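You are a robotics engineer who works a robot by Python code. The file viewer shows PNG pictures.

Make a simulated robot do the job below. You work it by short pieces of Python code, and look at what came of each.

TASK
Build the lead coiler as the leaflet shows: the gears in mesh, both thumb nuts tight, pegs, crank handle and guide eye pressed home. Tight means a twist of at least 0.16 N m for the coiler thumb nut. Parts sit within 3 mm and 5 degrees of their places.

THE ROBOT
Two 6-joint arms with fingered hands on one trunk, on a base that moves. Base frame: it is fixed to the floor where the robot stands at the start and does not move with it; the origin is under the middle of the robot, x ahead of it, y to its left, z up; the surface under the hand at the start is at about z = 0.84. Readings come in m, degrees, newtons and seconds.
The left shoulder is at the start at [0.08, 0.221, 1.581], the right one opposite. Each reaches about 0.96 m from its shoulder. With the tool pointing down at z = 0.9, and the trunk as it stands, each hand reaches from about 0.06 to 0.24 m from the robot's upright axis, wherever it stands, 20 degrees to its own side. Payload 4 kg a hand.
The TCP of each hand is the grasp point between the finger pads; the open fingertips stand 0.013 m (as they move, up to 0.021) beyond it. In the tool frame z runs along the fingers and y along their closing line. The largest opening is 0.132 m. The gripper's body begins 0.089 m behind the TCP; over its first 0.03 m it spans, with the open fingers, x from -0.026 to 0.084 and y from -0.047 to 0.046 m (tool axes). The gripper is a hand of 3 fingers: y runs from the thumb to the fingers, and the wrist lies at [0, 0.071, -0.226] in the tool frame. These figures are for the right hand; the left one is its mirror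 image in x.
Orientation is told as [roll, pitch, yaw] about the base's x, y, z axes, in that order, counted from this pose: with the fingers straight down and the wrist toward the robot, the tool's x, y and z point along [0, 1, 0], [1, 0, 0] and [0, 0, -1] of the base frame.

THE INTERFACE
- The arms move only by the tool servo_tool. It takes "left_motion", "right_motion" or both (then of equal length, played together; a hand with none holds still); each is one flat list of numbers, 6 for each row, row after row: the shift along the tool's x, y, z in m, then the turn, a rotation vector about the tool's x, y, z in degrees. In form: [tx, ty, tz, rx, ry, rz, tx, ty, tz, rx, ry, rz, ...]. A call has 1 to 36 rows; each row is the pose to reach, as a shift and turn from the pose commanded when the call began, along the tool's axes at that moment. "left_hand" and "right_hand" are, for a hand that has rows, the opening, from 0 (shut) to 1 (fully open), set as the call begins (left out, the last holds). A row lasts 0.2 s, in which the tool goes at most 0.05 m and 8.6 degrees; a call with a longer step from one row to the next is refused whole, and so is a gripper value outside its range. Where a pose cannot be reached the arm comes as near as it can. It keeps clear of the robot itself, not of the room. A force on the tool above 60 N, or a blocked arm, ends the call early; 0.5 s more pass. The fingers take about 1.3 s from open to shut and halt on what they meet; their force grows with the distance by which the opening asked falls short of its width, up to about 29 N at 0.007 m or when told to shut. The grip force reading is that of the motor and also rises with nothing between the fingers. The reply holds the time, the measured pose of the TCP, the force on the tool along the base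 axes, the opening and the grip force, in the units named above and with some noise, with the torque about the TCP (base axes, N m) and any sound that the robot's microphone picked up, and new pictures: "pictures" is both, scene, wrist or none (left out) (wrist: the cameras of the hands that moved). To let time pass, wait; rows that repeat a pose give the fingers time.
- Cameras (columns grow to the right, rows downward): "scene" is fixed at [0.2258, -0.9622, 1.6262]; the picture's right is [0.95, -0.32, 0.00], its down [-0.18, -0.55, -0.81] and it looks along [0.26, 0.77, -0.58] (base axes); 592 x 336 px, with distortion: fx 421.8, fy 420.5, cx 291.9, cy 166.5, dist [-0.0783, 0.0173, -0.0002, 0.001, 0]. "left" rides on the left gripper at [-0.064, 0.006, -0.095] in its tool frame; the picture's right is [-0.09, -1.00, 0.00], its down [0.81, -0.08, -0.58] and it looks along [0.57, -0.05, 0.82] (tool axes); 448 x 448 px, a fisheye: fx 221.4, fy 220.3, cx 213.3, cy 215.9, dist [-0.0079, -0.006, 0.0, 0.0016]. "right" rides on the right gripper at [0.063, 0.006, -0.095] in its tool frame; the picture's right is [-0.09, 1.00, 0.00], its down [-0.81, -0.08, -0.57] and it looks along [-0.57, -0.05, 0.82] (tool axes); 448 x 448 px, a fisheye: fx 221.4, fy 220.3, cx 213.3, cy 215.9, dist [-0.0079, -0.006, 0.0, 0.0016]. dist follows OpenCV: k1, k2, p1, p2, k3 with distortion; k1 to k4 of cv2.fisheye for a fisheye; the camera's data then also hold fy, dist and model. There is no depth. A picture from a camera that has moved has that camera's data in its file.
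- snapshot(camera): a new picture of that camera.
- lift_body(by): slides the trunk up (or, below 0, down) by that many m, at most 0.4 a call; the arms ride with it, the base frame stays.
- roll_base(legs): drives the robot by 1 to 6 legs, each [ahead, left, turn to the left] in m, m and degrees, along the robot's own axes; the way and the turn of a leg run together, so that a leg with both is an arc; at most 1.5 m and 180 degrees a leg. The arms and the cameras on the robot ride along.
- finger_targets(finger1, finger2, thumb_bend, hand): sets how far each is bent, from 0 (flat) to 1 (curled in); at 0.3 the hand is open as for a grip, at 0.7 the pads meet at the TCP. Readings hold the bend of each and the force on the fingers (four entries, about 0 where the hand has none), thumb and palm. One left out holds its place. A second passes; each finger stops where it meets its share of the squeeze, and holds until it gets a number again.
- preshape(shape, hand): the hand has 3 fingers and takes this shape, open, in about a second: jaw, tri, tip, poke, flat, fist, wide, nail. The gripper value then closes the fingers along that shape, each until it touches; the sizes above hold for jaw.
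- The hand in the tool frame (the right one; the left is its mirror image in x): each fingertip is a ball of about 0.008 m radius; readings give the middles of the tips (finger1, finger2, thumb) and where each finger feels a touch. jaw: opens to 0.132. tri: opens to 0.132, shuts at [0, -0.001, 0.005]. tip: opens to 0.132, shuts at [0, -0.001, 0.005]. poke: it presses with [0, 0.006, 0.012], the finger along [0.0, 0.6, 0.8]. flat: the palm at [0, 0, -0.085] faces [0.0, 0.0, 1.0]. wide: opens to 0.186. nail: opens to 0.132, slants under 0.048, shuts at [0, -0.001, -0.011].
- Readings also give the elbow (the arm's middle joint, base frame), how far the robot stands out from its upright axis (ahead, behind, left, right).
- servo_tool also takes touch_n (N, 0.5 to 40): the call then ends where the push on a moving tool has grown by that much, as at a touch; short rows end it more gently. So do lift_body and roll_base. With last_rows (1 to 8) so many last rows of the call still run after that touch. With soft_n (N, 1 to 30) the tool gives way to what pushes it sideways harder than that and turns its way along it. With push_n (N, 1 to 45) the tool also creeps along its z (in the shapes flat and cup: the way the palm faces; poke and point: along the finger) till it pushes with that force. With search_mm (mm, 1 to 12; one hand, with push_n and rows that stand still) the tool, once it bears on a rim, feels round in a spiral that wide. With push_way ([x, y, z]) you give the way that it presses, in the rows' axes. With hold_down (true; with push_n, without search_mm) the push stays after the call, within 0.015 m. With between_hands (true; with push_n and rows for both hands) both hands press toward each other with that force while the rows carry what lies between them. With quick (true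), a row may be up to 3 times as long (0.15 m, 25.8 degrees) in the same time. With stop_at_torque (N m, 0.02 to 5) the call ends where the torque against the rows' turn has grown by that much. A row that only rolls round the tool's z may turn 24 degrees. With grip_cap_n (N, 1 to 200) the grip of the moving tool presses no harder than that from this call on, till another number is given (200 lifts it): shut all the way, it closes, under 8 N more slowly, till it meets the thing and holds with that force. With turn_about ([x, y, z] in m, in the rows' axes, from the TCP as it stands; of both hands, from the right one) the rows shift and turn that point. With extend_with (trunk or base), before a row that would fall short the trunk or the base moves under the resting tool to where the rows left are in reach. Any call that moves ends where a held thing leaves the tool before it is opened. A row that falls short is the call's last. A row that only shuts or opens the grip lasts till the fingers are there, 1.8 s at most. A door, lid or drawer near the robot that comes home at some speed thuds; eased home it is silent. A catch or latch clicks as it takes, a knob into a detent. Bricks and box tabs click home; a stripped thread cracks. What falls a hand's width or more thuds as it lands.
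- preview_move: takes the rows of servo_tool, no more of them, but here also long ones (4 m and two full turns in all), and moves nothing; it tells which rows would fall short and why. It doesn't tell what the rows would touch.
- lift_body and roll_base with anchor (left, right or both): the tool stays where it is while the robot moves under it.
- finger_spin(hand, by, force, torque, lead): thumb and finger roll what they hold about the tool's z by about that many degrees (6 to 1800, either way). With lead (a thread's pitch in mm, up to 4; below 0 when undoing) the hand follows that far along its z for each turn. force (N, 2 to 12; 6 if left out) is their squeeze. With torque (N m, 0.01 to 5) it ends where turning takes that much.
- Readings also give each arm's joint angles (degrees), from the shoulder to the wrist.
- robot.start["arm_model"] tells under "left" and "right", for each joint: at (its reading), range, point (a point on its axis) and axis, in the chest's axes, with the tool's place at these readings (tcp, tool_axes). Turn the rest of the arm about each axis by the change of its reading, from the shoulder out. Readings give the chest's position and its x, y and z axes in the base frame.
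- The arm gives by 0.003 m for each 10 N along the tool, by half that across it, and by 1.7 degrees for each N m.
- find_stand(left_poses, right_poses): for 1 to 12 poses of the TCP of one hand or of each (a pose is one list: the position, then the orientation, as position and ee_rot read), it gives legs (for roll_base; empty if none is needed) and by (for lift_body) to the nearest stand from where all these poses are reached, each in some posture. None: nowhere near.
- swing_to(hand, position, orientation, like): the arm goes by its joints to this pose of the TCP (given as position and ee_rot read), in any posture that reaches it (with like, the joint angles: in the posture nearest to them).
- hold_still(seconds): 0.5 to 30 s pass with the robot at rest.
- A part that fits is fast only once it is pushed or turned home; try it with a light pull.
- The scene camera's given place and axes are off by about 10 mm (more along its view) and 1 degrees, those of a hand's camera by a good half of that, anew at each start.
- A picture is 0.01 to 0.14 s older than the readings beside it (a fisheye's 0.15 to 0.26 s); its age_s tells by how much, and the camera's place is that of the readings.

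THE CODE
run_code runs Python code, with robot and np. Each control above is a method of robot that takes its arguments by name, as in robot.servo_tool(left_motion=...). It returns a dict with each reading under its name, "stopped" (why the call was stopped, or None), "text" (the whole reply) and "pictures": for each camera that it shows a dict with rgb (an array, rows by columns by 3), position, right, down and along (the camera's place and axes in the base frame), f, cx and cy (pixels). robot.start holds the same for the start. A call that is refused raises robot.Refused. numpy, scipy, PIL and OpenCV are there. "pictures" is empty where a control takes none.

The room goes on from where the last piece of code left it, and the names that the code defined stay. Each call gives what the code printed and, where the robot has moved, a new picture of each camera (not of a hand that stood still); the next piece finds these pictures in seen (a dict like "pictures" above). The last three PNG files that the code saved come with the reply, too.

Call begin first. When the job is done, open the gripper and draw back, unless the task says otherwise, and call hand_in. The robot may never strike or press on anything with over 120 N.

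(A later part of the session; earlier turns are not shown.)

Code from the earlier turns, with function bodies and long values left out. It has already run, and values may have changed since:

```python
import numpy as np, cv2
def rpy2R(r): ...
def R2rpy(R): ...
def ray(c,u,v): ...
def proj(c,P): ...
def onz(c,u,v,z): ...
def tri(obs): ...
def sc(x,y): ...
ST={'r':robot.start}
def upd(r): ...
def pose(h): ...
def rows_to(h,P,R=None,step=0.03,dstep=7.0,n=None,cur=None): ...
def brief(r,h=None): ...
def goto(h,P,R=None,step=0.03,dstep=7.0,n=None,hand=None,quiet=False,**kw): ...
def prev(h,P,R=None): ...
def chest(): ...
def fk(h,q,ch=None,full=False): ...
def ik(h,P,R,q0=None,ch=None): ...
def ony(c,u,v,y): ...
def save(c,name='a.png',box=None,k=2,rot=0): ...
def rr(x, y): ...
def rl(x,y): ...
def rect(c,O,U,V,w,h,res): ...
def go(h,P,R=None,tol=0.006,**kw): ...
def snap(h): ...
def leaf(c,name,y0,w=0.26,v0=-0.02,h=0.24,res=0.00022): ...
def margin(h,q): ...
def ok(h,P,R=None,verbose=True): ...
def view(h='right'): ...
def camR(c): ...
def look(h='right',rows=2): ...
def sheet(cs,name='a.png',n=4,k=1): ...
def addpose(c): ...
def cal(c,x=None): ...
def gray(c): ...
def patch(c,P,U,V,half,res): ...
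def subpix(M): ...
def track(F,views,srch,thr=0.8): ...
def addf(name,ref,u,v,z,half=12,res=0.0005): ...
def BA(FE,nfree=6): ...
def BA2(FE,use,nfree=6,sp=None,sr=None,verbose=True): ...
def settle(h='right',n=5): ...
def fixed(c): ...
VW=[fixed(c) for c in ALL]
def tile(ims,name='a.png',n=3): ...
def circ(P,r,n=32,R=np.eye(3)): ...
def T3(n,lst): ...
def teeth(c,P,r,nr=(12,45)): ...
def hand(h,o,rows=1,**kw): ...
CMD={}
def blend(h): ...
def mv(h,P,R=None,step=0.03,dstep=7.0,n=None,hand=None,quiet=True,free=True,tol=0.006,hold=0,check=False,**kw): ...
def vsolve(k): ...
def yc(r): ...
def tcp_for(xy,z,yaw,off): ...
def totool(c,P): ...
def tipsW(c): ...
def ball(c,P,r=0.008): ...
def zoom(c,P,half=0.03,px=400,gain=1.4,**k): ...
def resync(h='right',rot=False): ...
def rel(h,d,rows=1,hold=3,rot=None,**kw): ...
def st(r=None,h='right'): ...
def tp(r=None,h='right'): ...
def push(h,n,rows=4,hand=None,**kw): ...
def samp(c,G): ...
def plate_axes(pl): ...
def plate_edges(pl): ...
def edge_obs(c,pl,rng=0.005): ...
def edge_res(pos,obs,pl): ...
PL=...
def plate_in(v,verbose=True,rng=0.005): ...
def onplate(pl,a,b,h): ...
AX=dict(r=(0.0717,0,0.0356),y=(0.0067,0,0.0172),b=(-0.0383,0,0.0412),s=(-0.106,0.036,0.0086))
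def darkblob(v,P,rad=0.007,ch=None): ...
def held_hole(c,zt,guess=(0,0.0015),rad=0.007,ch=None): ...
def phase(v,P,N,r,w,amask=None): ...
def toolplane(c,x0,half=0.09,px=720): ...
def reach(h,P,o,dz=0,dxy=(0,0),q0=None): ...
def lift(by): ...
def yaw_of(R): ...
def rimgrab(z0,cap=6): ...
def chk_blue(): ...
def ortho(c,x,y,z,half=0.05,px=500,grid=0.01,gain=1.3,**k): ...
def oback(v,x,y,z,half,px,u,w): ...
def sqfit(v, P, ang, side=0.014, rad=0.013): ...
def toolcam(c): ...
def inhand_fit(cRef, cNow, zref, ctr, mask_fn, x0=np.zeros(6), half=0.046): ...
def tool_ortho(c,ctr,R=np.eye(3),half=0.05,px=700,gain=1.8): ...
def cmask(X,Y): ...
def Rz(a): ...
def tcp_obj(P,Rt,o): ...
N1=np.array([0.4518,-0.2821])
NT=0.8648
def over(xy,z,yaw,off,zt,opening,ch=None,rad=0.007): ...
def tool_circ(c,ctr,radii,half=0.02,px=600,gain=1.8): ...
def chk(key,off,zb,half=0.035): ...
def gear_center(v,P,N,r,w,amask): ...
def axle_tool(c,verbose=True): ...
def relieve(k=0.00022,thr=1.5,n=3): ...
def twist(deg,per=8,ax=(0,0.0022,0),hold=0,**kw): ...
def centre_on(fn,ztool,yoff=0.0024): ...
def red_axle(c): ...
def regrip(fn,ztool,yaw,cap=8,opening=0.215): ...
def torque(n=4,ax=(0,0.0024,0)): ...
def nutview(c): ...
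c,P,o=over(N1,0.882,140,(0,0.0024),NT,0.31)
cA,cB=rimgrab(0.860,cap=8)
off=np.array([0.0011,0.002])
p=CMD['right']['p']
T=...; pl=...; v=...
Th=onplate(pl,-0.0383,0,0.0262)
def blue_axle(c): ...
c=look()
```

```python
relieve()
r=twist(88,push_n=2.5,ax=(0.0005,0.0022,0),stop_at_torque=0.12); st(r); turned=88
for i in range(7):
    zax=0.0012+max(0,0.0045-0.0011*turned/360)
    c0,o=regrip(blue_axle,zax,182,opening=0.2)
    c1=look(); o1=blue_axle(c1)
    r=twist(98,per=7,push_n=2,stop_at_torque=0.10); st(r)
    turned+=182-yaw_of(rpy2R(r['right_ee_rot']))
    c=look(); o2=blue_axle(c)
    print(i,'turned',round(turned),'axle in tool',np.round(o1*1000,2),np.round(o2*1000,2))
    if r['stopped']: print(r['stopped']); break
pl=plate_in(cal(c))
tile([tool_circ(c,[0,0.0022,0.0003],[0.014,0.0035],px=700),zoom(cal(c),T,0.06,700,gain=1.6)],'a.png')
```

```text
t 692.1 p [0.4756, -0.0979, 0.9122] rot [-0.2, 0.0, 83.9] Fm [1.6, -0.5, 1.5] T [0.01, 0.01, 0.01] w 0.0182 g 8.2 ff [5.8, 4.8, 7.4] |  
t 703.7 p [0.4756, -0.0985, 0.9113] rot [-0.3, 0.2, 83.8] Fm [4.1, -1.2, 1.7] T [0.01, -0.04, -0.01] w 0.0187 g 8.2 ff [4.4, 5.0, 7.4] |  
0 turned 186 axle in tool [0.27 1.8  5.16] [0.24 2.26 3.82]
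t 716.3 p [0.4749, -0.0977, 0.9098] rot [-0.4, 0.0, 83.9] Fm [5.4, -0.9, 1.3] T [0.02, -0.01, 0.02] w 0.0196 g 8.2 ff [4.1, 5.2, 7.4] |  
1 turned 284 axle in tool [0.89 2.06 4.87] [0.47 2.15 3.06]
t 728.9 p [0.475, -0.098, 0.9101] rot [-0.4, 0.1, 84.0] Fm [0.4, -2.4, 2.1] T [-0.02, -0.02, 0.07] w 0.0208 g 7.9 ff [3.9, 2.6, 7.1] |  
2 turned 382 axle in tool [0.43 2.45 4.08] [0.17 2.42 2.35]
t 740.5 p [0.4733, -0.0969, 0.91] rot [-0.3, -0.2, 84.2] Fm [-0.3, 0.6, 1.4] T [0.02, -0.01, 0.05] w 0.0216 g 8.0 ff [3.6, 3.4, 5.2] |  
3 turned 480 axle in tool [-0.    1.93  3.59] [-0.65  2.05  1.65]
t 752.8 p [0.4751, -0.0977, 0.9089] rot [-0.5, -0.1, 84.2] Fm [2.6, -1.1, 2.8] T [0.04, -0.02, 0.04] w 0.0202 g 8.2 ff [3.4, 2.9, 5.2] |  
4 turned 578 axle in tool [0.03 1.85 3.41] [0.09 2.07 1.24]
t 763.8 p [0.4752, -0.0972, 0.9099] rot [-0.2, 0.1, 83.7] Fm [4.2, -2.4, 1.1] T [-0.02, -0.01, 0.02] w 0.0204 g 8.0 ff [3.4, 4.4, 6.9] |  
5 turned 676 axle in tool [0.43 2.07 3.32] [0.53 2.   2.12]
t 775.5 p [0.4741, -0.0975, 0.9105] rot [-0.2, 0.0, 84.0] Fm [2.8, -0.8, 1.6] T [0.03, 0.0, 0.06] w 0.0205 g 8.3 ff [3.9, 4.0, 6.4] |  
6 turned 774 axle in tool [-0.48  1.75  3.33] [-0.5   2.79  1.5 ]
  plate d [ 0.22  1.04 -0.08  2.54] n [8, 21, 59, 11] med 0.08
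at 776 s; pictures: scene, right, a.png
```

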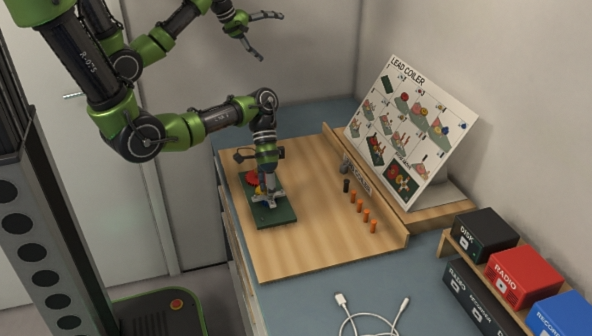

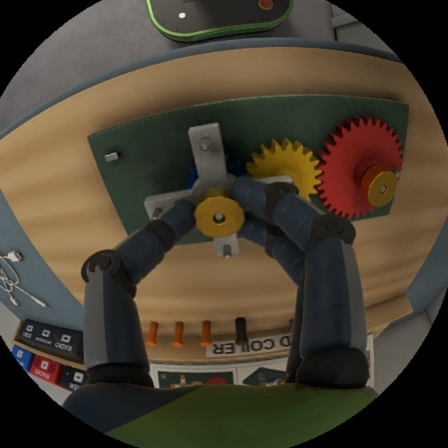

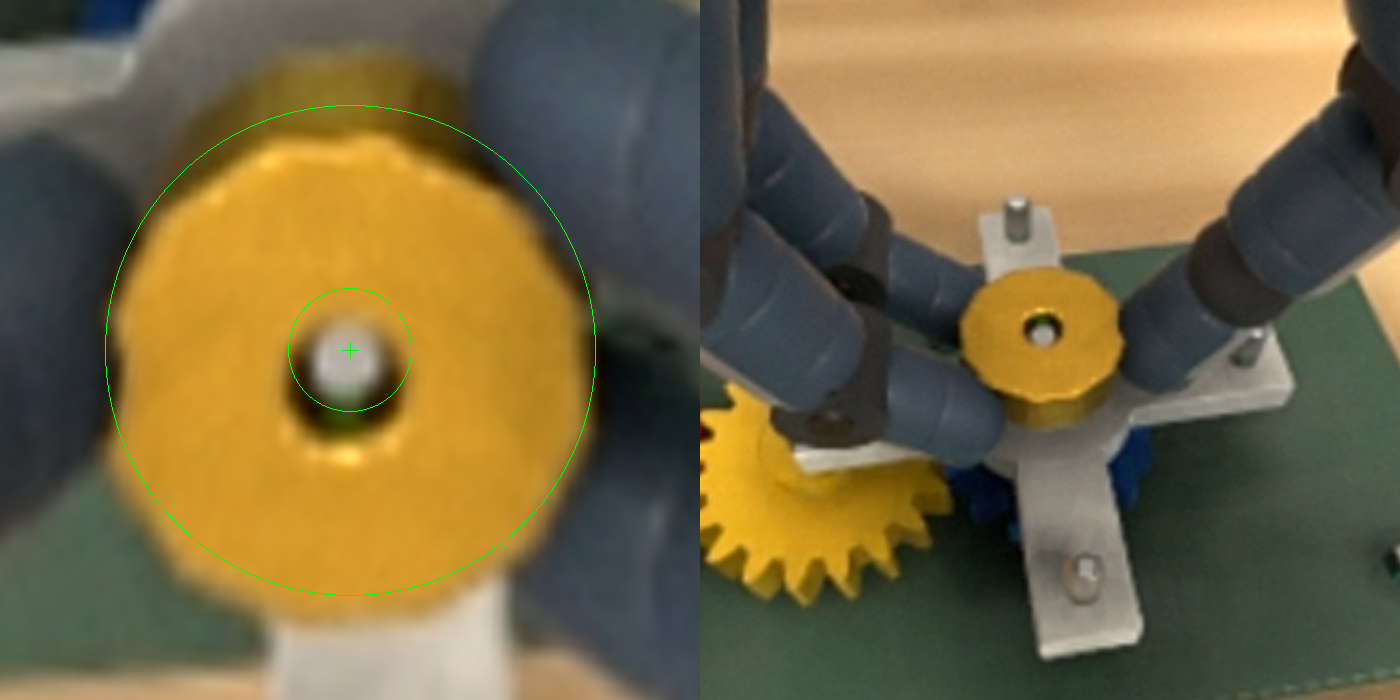

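```python
for i in range(9):
    zax=0.0015+max(0,0.0045-0.0011*turned/360)
    c0,o=regrip(blue_axle,zax,182,opening=0.2)
    c1=look(); o1=blue_axle(c1)
    r=twist(98,per=6,push_n=1.5,stop_at_torque=0.10); st(r)
    turned+=182-yaw_of(rpy2R(r['right_ee_rot']))
    c=look(); o2=blue_axle(c)
    print(i,'turned',round(turned),'axle in tool',np.round(o1*1000,2),np.round(o2*1000,2))
    if r['stopped']: print(r['stopped']); break
pl=plate_in(cal(c))
tile([tool_circ(c,[0,0.0022,0.0003],[0.014,0.0035],px=700),zoom(cal(c),T,0.06,700,gain=1.6)],'a.png')
```

```text
t 787.7 p [0.4753, -0.0977, 0.9083] rot [-0.4, 0.2, 83.8] Fm [4.2, -1.5, 1.7] T [0.0, 0.0, 0.0] w 0.0221 g 8.0 ff [3.1, 4.5, 6.4] |  
0 turned 872 axle in tool [0.15 1.87 2.84] [-0.25  2.14  1.28]
t 800.5 p [0.4759, -0.0974, 0.9089] rot [-0.3, -0.1, 83.9] Fm [3.3, -1.7, 1.0] T [0.0, 0.0, 0.03] w 0.0219 g 8.3 ff [1.9, 4.1, 5.5] |  
1 turned 970 axle in tool [0.15 1.96 2.66] [0.05 2.27 1.04]
t 812.9 p [0.4747, -0.0992, 0.909] rot [-0.3, 0.2, 84.2] Fm [1.1, -2.4, -0.1] T [-0.02, 0.0, 0.05] w 0.0201 g 8.3 ff [3.8, 3.6, 8.5] |  
2 turned 1068 axle in tool [-0.24  3.19  2.97] [0.47 3.5  1.62]
t 824.5 p [0.474, -0.098, 0.9083] rot [-0.1, -0.2, 84.1] Fm [0.3, 0.1, 0.3] T [-0.01, -0.05, 0.03] w 0.0231 g 6.1 ff [2.4, 2.7, 3.7] |  
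3 turned 1166 axle in tool [-1.05  2.26  2.71] [-0.97  2.77  0.48]
t 835.8 p [0.4738, -0.0983, 0.9069] rot [-0.3, 0.1, 84.0] Fm [-0.7, -1.0, 1.0] T [0.03, -0.02, 0.06] w 0.0175 g 6.5 ff [3.7, 2.0, 4.1] |  
4 turned 1264 axle in tool [-0.34  2.19  1.64] [-0.87  2.4   0.26]
t 848.3 p [0.4752, -0.0982, 0.9074] rot [-0.2, 0.1, 83.8] Fm [0.4, -2.9, 1.1] T [-0.03, 0.02, -0.01] w 0.0168 g 8.1 ff [3.1, 2.3, 7.9] |  
5 turned 1362 axle in tool [0.01 2.99 1.25] [0.52 2.45 0.29]
t 861.3 p [0.4751, -0.0983, 0.9073] rot [0.0, 0.2, 84.2] Fm [1.6, -3.2, 1.6] T [-0.02, -0.03, 0.05] w 0.018 g 8.1 ff [0.8, 3.1, 5.4] |  
6 turned 1460 axle in tool [0.82 2.34 1.15] [-0.28  2.33 -0.27]
t 873.6 p [0.4735, -0.099, 0.9086] rot [-0.1, -0.1, 86.0] Fm [1.7, 0.9, 0.2] T [0.01, -0.02, 0.11] w 0.0163 g 8.2 ff [3.3, 4.9, 5.7] | stopped in row 17 (right hand): the torque grew by the amount asked; the commanded pose is now the measured on 
7 turned 1556 axle in tool [-0.79  1.07  0.95] [-1.32  2.44  0.32]
stopped in row 17 (right hand): the torque grew by the amount asked; the commanded pose is now the measured one
  plate d [ 0.19 -0.73 -0.06  1.92] n [9, 22, 59, 10] med 0.08
at 874 s; pictures: scene, right, a.png
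```

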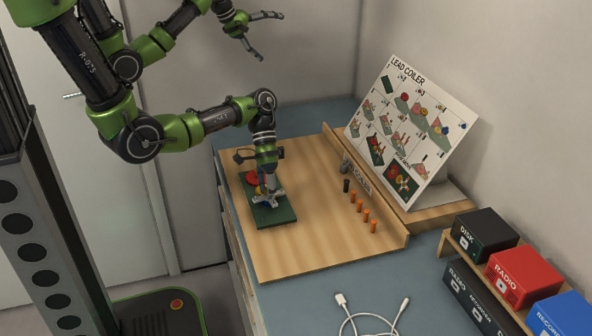

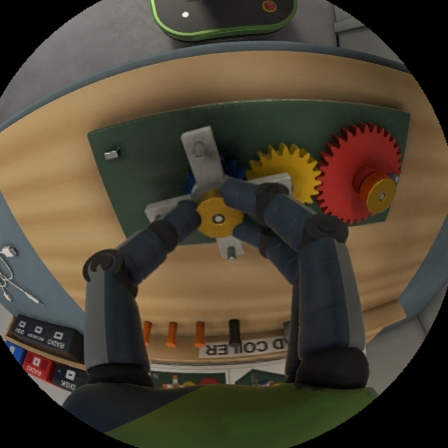

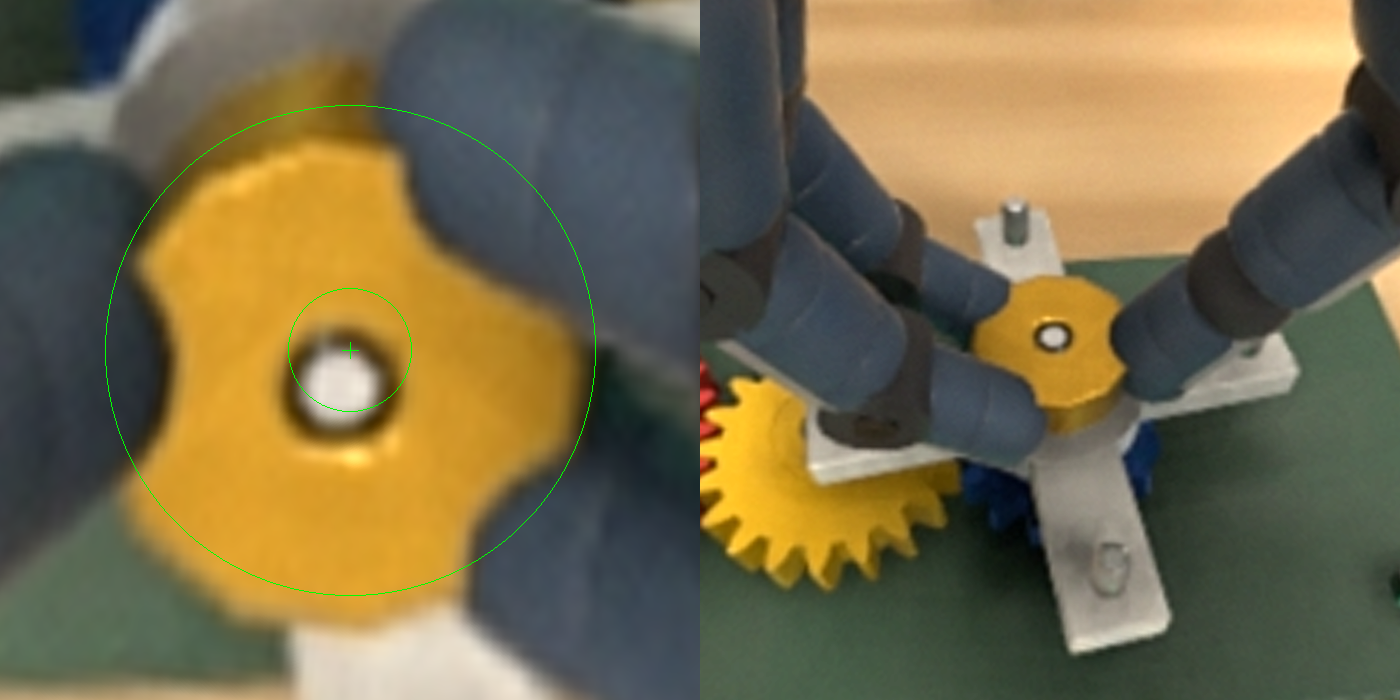

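```python
st(); tp(); print(torque(4))
hand('right',0.2,rows=2)
rel('right',[0,0,0.008],rows=2,hold=0)
C=CMD['right']; ax=C['p']+C['R']@np.array([0,0.0024,0])
mv('right',tcp_for(ax,C['p'][2],140,(0,0.0024)),[0,0,140],dstep=8)
c=look(); v=cal(c); pl=plate_in(v); Th=onplate(pl,-0.0383,0,0.0262); Tn=onplate(pl,*AX['b'])
tile([ortho(v,*Th,0.055,800,gain=1.5,circles=[(*Th[:2],0.038)]),zoom(v,Tn,0.03,800,gain=1.6,marks=[circ(Tn,0.014),circ(Tn-[0,0,0.01],0.014)])],'a.png')
```

```text
t 874.1 p [0.4735, -0.099, 0.9087] rot [-0.1, -0.1, 86.1] Fm [1.78, 0.11, 0.23] T [0.01, -0.02, 0.11] w 0.0163 g 8.0 ff [3.2, 4.9, 5.6] |  
   tips [[11.8, 10.6, 3.2], [-11.5, 14.2, 5.3], [0.5, -15.7, 2.9]] touch [[8.2, 9.4, 3.5], [-10.2, 11.2, 5.7], [1.0, -12.7, 3.7]]
(np.float64(0.07841207503672372), array([1.425, 0.   , 0.075]))
  plate d [-2.11  1.41 -0.05  1.25] n [2, 22, 43, 46] med 0.08
at 881 s; pictures: scene, right, a.png
```

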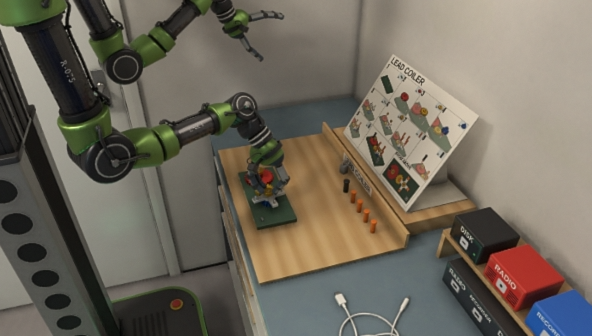

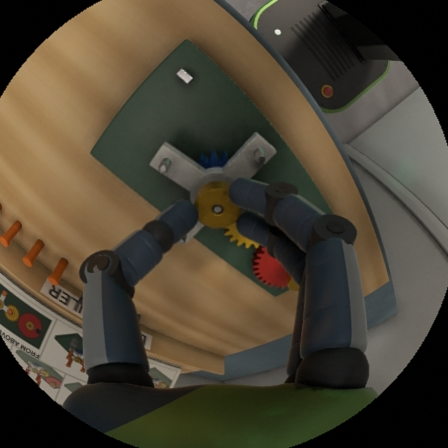

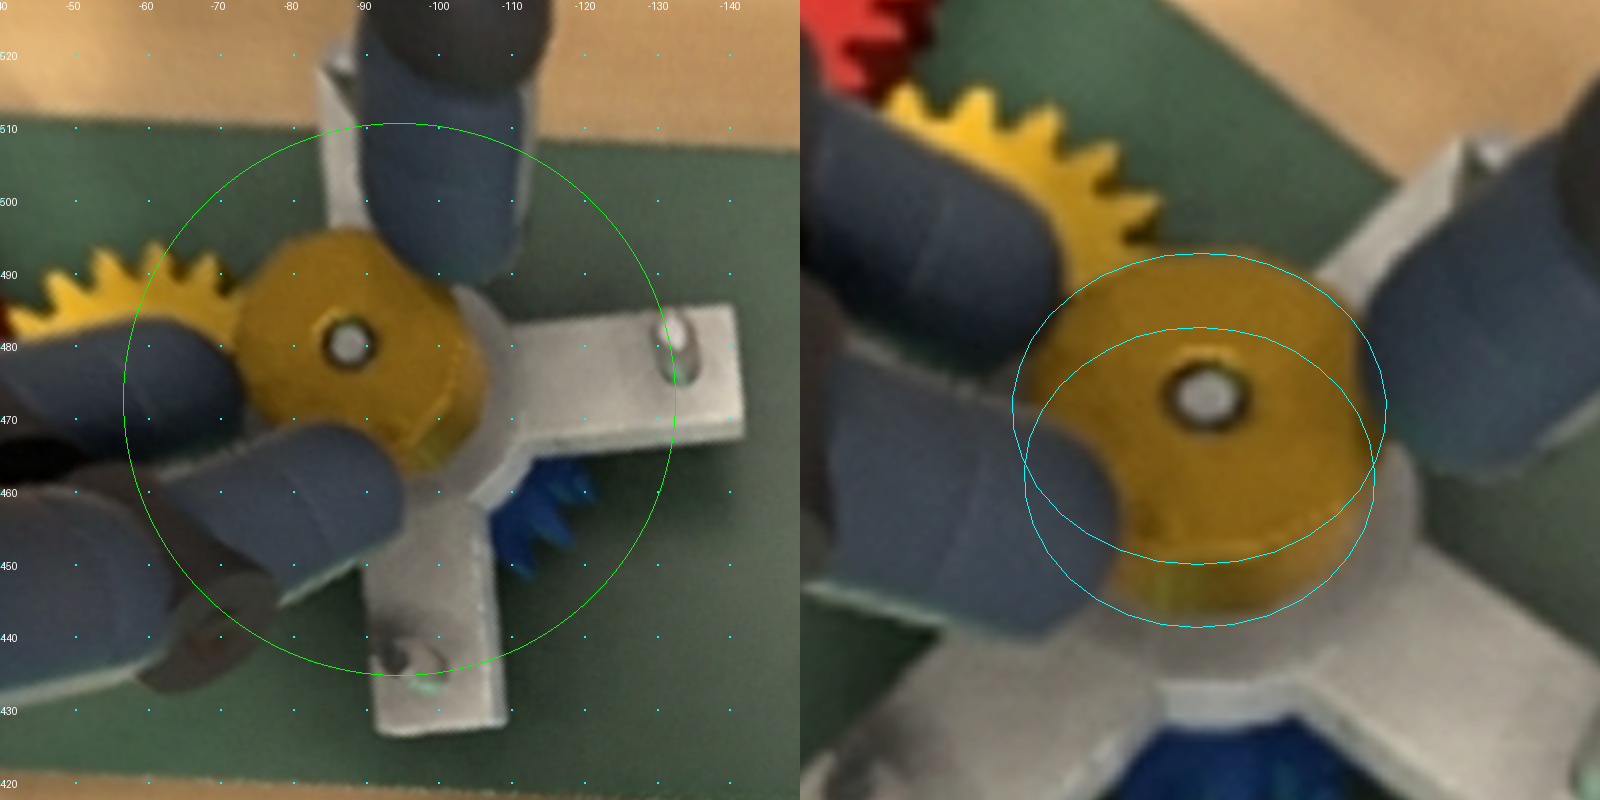

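```python
hand('right',0.26,rows=2)
C=CMD['right']; ax=C['p']+C['R']@np.array([0,0.0024,0])
mv('right',tcp_for(ax,C['p'][2],150,(0,0.0024)),[0,0,150],dstep=8)
for i in range(2):
    c=look(); o=blue_axle(c); d=c['tR']@np.array([o[0],o[1]-0.0024,o[2]-(0.004 if i==0 else 0.0005)]); print(np.round(o*1000,1))
    rel('right',d,hold=3); st()
c=look(); o=blue_axle(c); print(np.round(o*1000,1)); st()
r=hand('right',0.0,rows=8,grip_cap_n=18); relieve(); st(); tp()
c_s=look(); print(np.round(blue_axle(c_s)*1000,1)); print(torque(6))
for i in range(12):
    r=twist(3 if i<3 else 2,per=3,ax=(0,0.0024,0),hold=1); tq,F=torque(5)
    print(i,round(yaw_of(rpy2R(ST['r']['right_ee_rot'])),1),round(tq,3),np.round(F,1),ST['r']['right_finger_force'],ST['r']['right_width'])
    if tq>0.235: break
c=look(); tp(); pl=plate_in(cal(c))
tile([zoom(cal(c_s),Tn,0.05,700,gain=1.6),zoom(cal(c),Tn,0.05,700,gain=1.6)],'a.png')
```

```text
[-1.2  2.8  8.7]
t 884.2 p [0.4753, -0.0947, 0.9117] rot [-0.2, 0.1, 150.1] Fm [-0.18, 0.15, -0.34] T [0.02, 0.0, 0.0] w 0.0351 g 0.0 ff [0.0, 0.0, 0.0] |  
[0.2 1.  4.2]
t 885.6 p [0.4762, -0.0967, 0.9073] rot [-0.2, 0.1, 150.0] Fm [-0.12, 0.07, 0.09] T [0.04, 0.04, 0.01] w 0.0351 g 0.0 ff [0.5, 0.0, 0.1] |  
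[-0.   1.8  0.4]
t 886.1 p [0.4762, -0.0967, 0.9073] rot [-0.2, 0.1, 150.1] Fm [-0.12, 0.04, 0.69] T [0.02, 0.02, 0.0] w 0.0351 g 0.0 ff [0.7, 0.0, 0.0] |  
t 888.3 p [0.4764, -0.0972, 0.907] rot [-0.1, 0.0, 150.0] Fm [0.16, -0.56, 0.7] T [0.02, 0.06, -0.08] w 0.0223 g 17.9 ff [10.1, 4.8, 14.8] |  
   tips [[11.8, 16.1, 3.9], [-12.7, 16.2, 2.8], [0.5, -18.0, 2.3]] touch [[7.3, 12.8, 5.9], [-6.3, 12.6, 3.2], [-1.2, -11.9, 3.7]]
[-0.4  2.2  0.1]
(np.float64(-0.05566528104537936), array([ 1.1167, -1.7667,  0.1167]))
0 147.3 0.05 [-1.  -2.2  2.1] 17.9 0.0221
1 144.2 0.114 [ 0.5 -1.6  1.6] 17.8 0.0219
2 141.2 0.131 [-0.9 -2.2 -0.1] 18.6 0.022
3 139.4 0.169 [-0.3 -2.7  0.1] 18.1 0.022
4 137.3 0.197 [-2.  -1.9  0.3] 18.3 0.0221
5 135.2 0.172 [-1.7 -1.8 -0.2] 18.2 0.0221
6 133.6 0.212 [-3.3 -1.3  0.3] 18.3 0.022
7 131.6 0.22 [-3.4 -1.1 -0.2] 18.7 0.022
8 129.3 0.222 [-3.8 -1.8  1.2] 18.2 0.022
9 127.0 0.081 [-2.6 -1.6  1.9] 17.7 0.0173
10 125.2 0.132 [-3.  -1.8  2.2] 18.2 0.0172
11 123.1 0.186 [-3.2 -2.8  1.7] 18.2 0.0172
   tips [[12.4, 11.6, 3.6], [-11.0, 13.0, 3.2], [-0.2, -15.2, 3.2]] touch [[8.8, 11.0, 4.3], [-10.5, 10.5, 3.3], [0.5, -12.7, 2.6]]
  plate d [ 0.88  0.38 -0.03  1.9 ] n [5, 24, 0, 32] med 0.04
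at 917 s; pictures: scene, right, a.png
```

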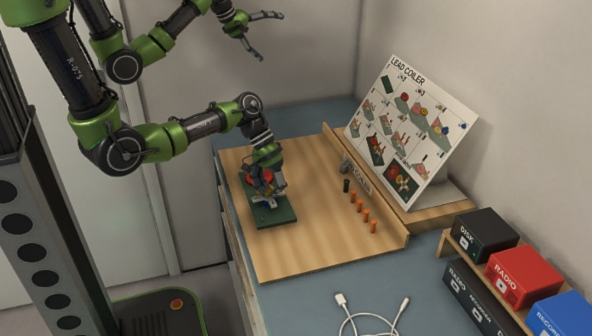

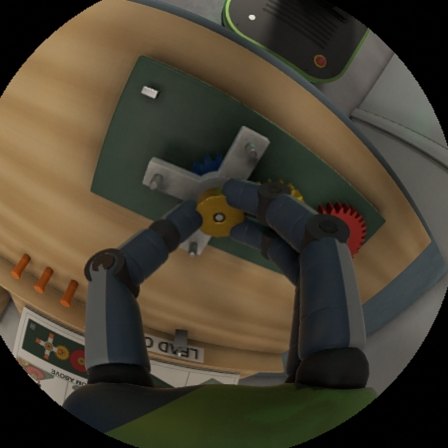

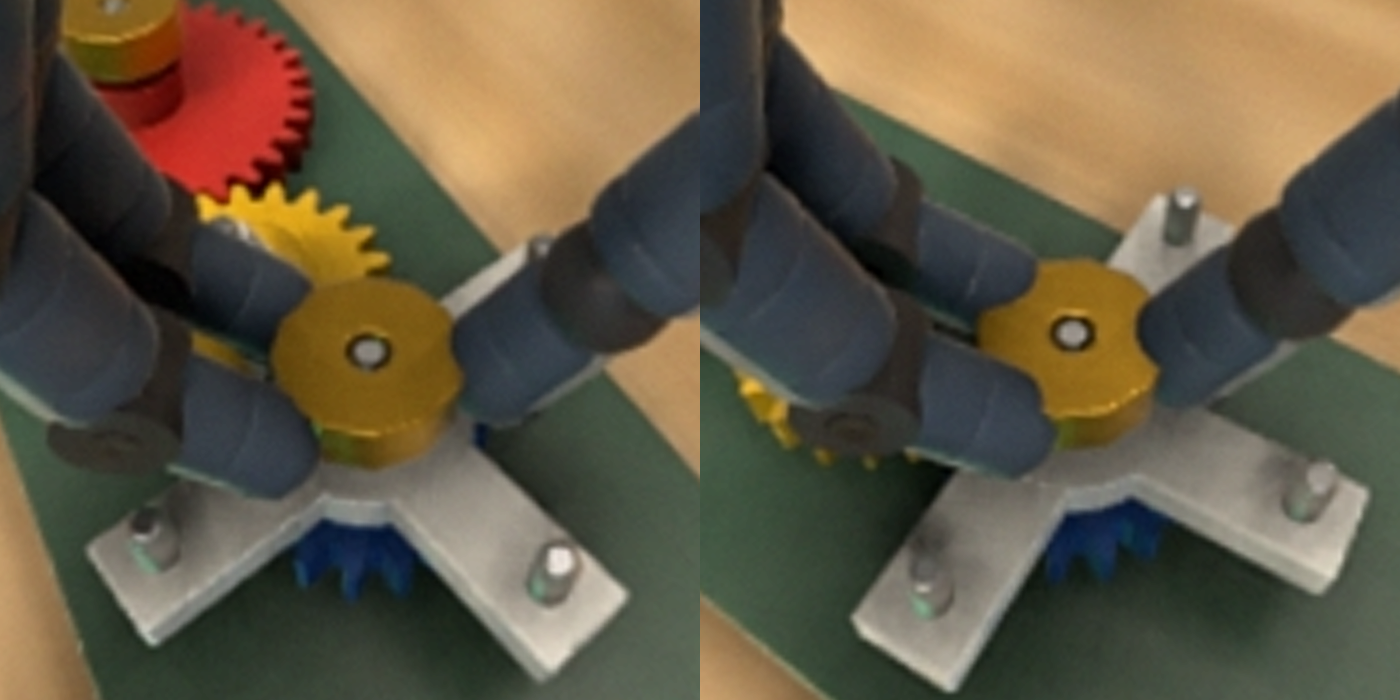

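```python
KNOWN=set(robot.start.keys())|{'left_mean force','right_mean force','right_touch','left_touch',"right joints allow a turn about the tool's z of"}
_upd=upd
def upd(r):
    ST['r']=r
    ex={k:v for k,v in r.items() if k not in KNOWN}
    if ex: print('   EXTRA',ex)
    return r
print(ST['r'].keys())
hand('right',0.26,rows=2,grip_cap_n=18)
rel('right',[0,0,0.004],rows=1,hold=0)
C=CMD['right']; ax=C['p']+C['R']@np.array([0,0.0024,0])
mv('right',tcp_for(ax,C['p'][2],146,(0,0.0024)),[0,0,146],dstep=8)
for i in range(2):
    c=look(); o=blue_axle(c); d=c['tR']@np.array([o[0],o[1]-0.0024,o[2]-(0.003 if i==0 else 0.0008)]); print(np.round(o*1000,1))
    rel('right',d,hold=3); st()
c_o=look(); o=blue_axle(c_o); print(np.round(o*1000,1)); st()
r=hand('right',0.0,rows=8,grip_cap_n=18); relieve(); st(); tp()
c_s=look(); print(np.round(blue_axle(c_s)*1000,1)); print(torque(6))
for i in range(10):
    r=twist(3 if i<3 else 2,per=3,ax=(0,0.0024,0),hold=1); tq,F=torque(5)
    print(i,round(yaw_of(rpy2R(ST['r']['right_ee_rot'])),1),round(tq,3),np.round(F,1),ST['r']['right_finger_force'],ST['r']['right_width'])
    if tq>0.24: break
c=look(); tp(); pl=plate_in(cal(c))
tile([zoom(cal(c_s),Tn,0.05,700,gain=1.6),zoom(cal(c),Tn,0.05,700,gain=1.6)],'a.png')
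```

```text
dict_keys(['stopped', 'text', 'clock', 'left_position', 'left_ee_rot', 'left_force', 'left_mean force', 'left_wrist_torque', 'left_width', 'left_finger_force', 'left_shape', 'left_bend', 'left_finger forces', 'left_fingertips', 'left_joint angles', 'left_elbow', 'right_position', 'right_ee_rot', 'right_force', 'right_mean force', 'right_wrist_torque', 'right_width', 'right_finger_force', 'right_shape', 'right_bend', 'right_finger forces', 'right_fingertips', 'right_touch', 'right_joint angles', 'right_elbow', "right joints allow a turn about the tool's z of", 'trunk travel left (down, up)', 'robot x, y, heading', 'stands out', 'chest position', 'chest axes', 'pictures'])
[0.4 2.1 4.2]
t 922.6 p [0.4771, -0.098, 0.9093] rot [-0.1, -0.1, 146.0] Fm [0.31, 0.09, -0.13] T [0.0, -0.03, 0.01] w 0.0348 g 0.1 ff [0.0, 0.0, 0.0] |  
[-0.5  3.1  2.4]
t 924.0 p [0.4762, -0.0968, 0.9089] rot [0.0, -0.1, 146.0] Fm [0.09, 0.36, 0.61] T [-0.01, -0.01, -0.03] w 0.0348 g 0.1 ff [0.0, 0.0, 0.0] |  
[0.5 2.4 1.2]
t 924.5 p [0.4763, -0.0968, 0.9089] rot [-0.1, -0.1, 146.0] Fm [0.18, 0.14, -0.27] T [0.03, 0.0, 0.01] w 0.0348 g 0.1 ff [0.0, 0.0, 0.0] |  
t 927.3 p [0.4765, -0.0973, 0.9084] rot [0.1, -0.1, 145.9] Fm [0.97, -0.75, 0.15] T [-0.01, 0.03, -0.07] w 0.0197 g 18.3 ff [9.2, 7.1, 16.9] |  
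   tips [[12.2, 16.8, 4.6], [-12.6, 15.8, 4.0], [0.2, -16.6, 3.5]] touch [[9.0, 11.9, 5.2], [-7.1, 12.9, 4.1], [-1.1, -11.8, 3.8]]
[0.3 2.8 0.8]
(np.float64(-0.08908145842128481), array([ 1.7333, -1.55  , -0.1833]))
0 143.1 0.013 [ 1.2 -0.4 -0.3] 17.5 0.0194
1 140.2 0.069 [ 0.6 -0.1  0.1] 17.9 0.0194
2 137.2 0.12 [-2.2 -1.6  0. ] 17.8 0.0196
3 135.3 0.155 [-0.4 -1.1  0.3] 17.4 0.0196
4 133.3 0.197 [-0.4 -2.6  0.3] 18.4 0.0195
5 131.5 0.213 [-1.6 -2.9 -0.3] 18.2 0.0195
6 129.5 0.25 [-1.9 -2.7 -0.3] 18.2 0.0192
   tips [[11.5, 16.3, 4.4], [-11.9, 16.4, 4.1], [0.3, -17.3, 4.0]] touch [[7.0, 12.0, 4.0], [-7.7, 12.3, 3.1], [0.9, -11.2, 4.9]]
  plate d [-1.1   1.21 -0.16  1.11] n [5, 24, 0, 38] med 0.07
at 945 s; pictures: scene, right, a.png
```

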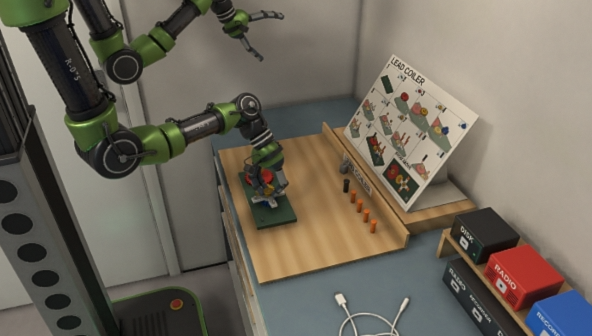

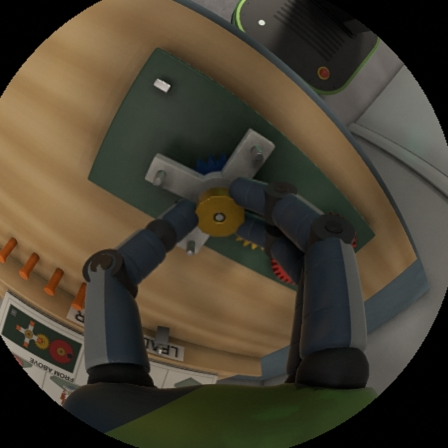

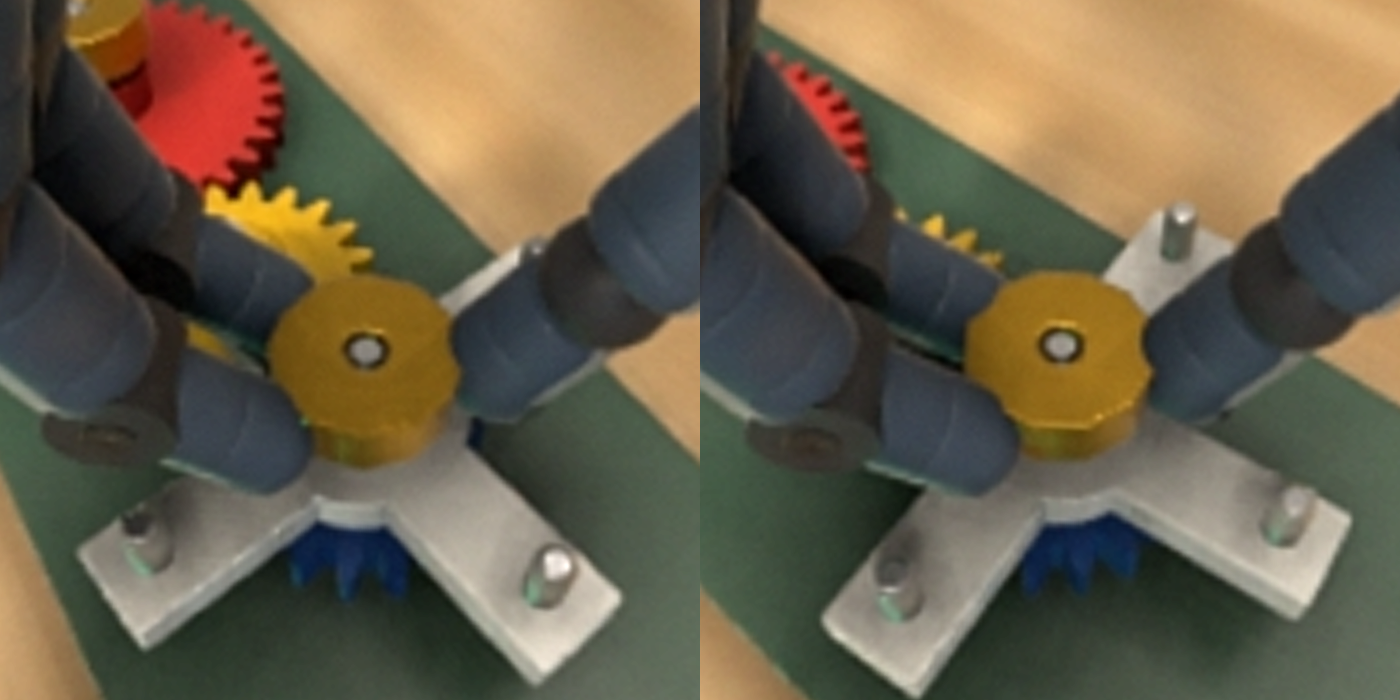

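```python
print('held',torque(8))
hand('right',0.26,rows=2,grip_cap_n=6)
p=CMD['right']['p']; mv('right',[p[0],p[1],0.95],step=0.01)
print('free',torque(6))
mv('right',tcp_for([0.475,-0.096],0.96,150,(0.05,0)),[0,0,150],hand=0.9,check=True)
c=look(); v=cal(c); pl=plate_in(v); Th=onplate(pl,-0.0383,0,0.0262); cX=c
tile([ortho(v,*Th,0.055,800,gain=1.4,circles=[(*Th[:2],0.038)]),ortho(v,*(Th+[0,0,0.01]),0.055,800,gain=1.4,circles=[(*Th[:2],0.038)])],'a.png')
PEG=[]
for k,u_,v_ in [(0,131,193),(0,105,173),(0,81,154),(0,60,133)]: print(onz(VW[0],u_,v_,0.89))
for dz in (0,-0.05,-0.1,-0.15):
    print(dz,[(y,yaw,[reach('right',[0.702,y,z],[0,0,yaw],dz)[0] for z in (0.88,0.95)]) for y,yaw in ((-0.155,160),(-0.29,145),(-0.108,160))],[[reach('right',[x,y,z],[0,0,140],dz)[0] for z in (0.92,0.96)] for x,y in ((0.437,-0.096),(0.475,-0.058),(0.48,0.04))])
```

```text
held (np.float64(0.22238561694259878), array([-1.9375, -2.6375,  0.225 ]))
free (np.float64(-0.005276899285086448), array([ 0.    , -0.1833,  0.4333]))
  plate d [ 0.09  0.41 -0.03  1.03] n [9, 20, 42, 49] med 0.06
[ 0.6939 -0.1547  0.89  ]
[ 0.6937 -0.1967  0.89  ]
[ 0.6935 -0.2372  0.89  ]
[ 0.6889 -0.2781  0.89  ]
0 [(-0.155, 160, ['X', '32']), (-0.29, 145, ['X', '35']), (-0.108, 160, ['X', '33'])] [['38', '33'], ['37', '32'], ['33', '28']]
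-0.05 [(-0.155, 160, ['30', '27']), (-0.29, 145, ['29', '30']), (-0.108, 160, ['25', '33'])] [['31', '26'], ['31', '25'], ['26', '21']]
-0.1 [(-0.155, 160, ['29', '23']), (-0.29, 145, ['32', '26']), (-0.108, 160, ['35', '29'])] [['25', '19'], ['24', '19'], ['20', '15']]
-0.15 [(-0.155, 160, ['25', '21']), (-0.29, 145, ['28', '23']), (-0.108, 160, ['30', '25'])] [['18', '12'], ['18', '12'], ['14', '9']]
at 954 s; pictures: scene, right, a.png
```

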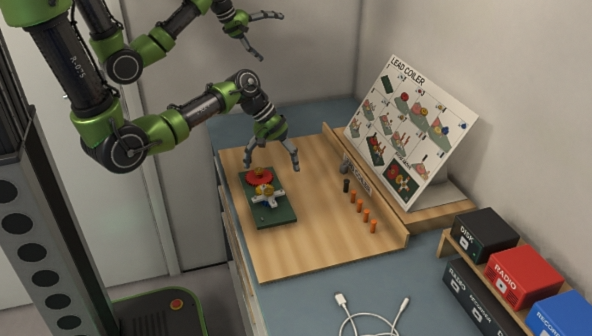

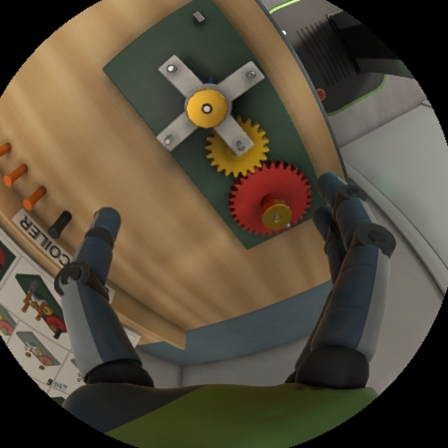

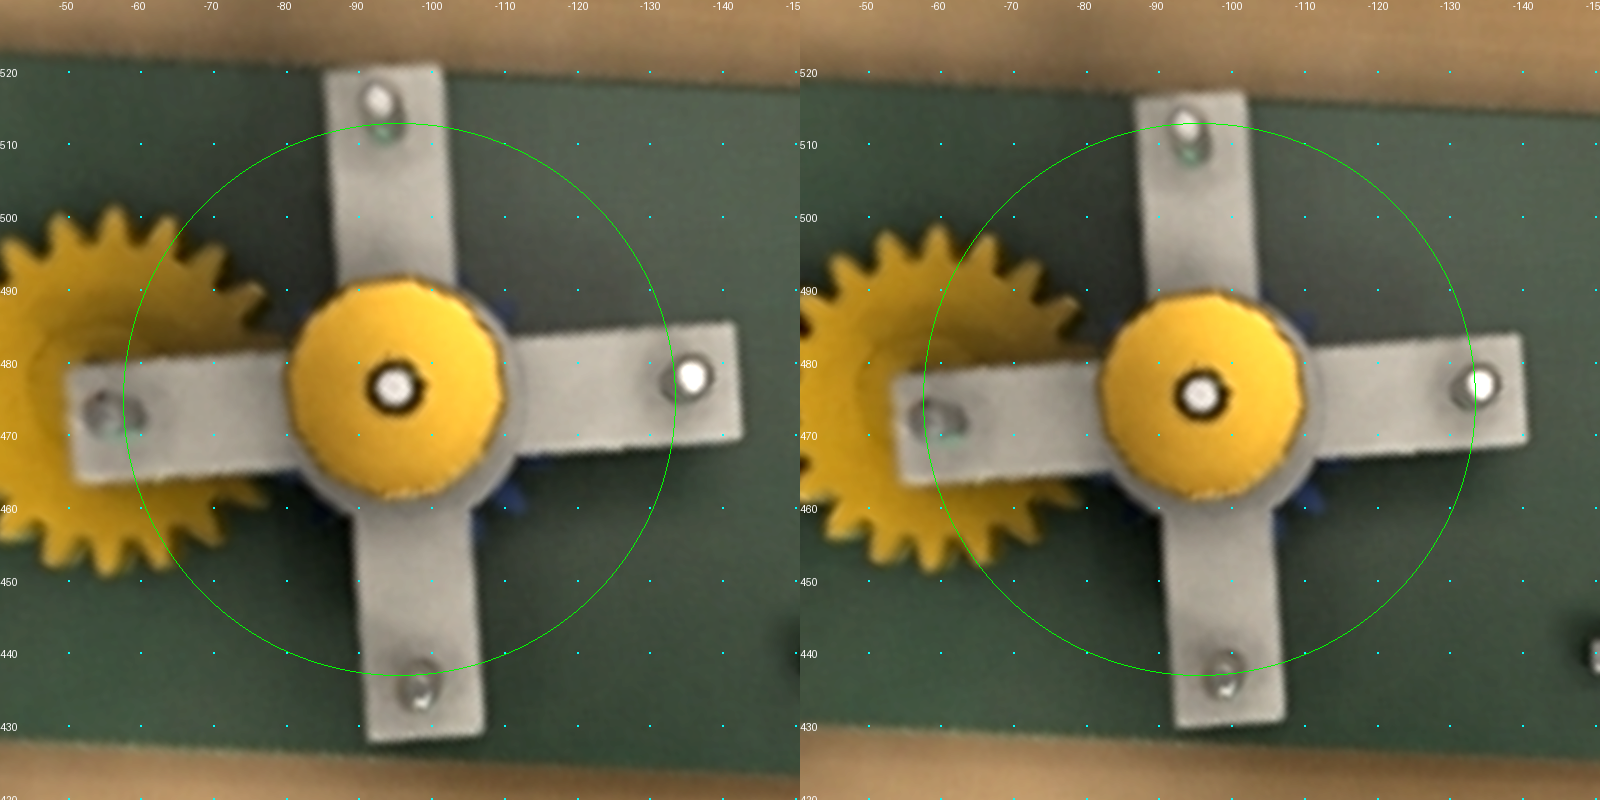

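```python
mv('right',[0.60,-0.18,1.04],[0,0,150],check=True)
lift(-0.08)
mv('right',tcp_for([0.70,-0.175],0.95,150,(0.06,0)),[0,0,150],hand=0.6,check=True); cp1=look()
mv('right',[0.67,-0.22,0.935],[0,0,125],check=True); cp2=look()
tile([ortho(cal(cp1),0.70,-0.2,0.889,0.11,900,gain=1.4),ortho(cal(cp2),0.70,-0.2,0.889,0.11,900,gain=1.4)],'a.png')
tile([zoom(cal(cp2),[0.699,y,0.87],0.03,450,gain=1.6) for y in (-0.155,-0.2,-0.24,-0.283)],'b.png',4)
```

```text
left t 957.8 pos [0.618, 0.332, 1.1015] rot [0.0, -62.2, 0.0] F [0.4, -0.3, 0.7] T [0.01, 0.04, -0.03] w 0.1316 ff 0.1 stop: None
right t 957.8 pos [0.601, -0.1799, 0.9604] rot [-0.2, -0.1, 149.7] F [-0.5, 0.1, 0.4] T [0.0, 0.0, -0.03] w 0.1194 ff 0.1 stop: None
at 962 s; pictures: scene, right, left, a.png, b.png
```

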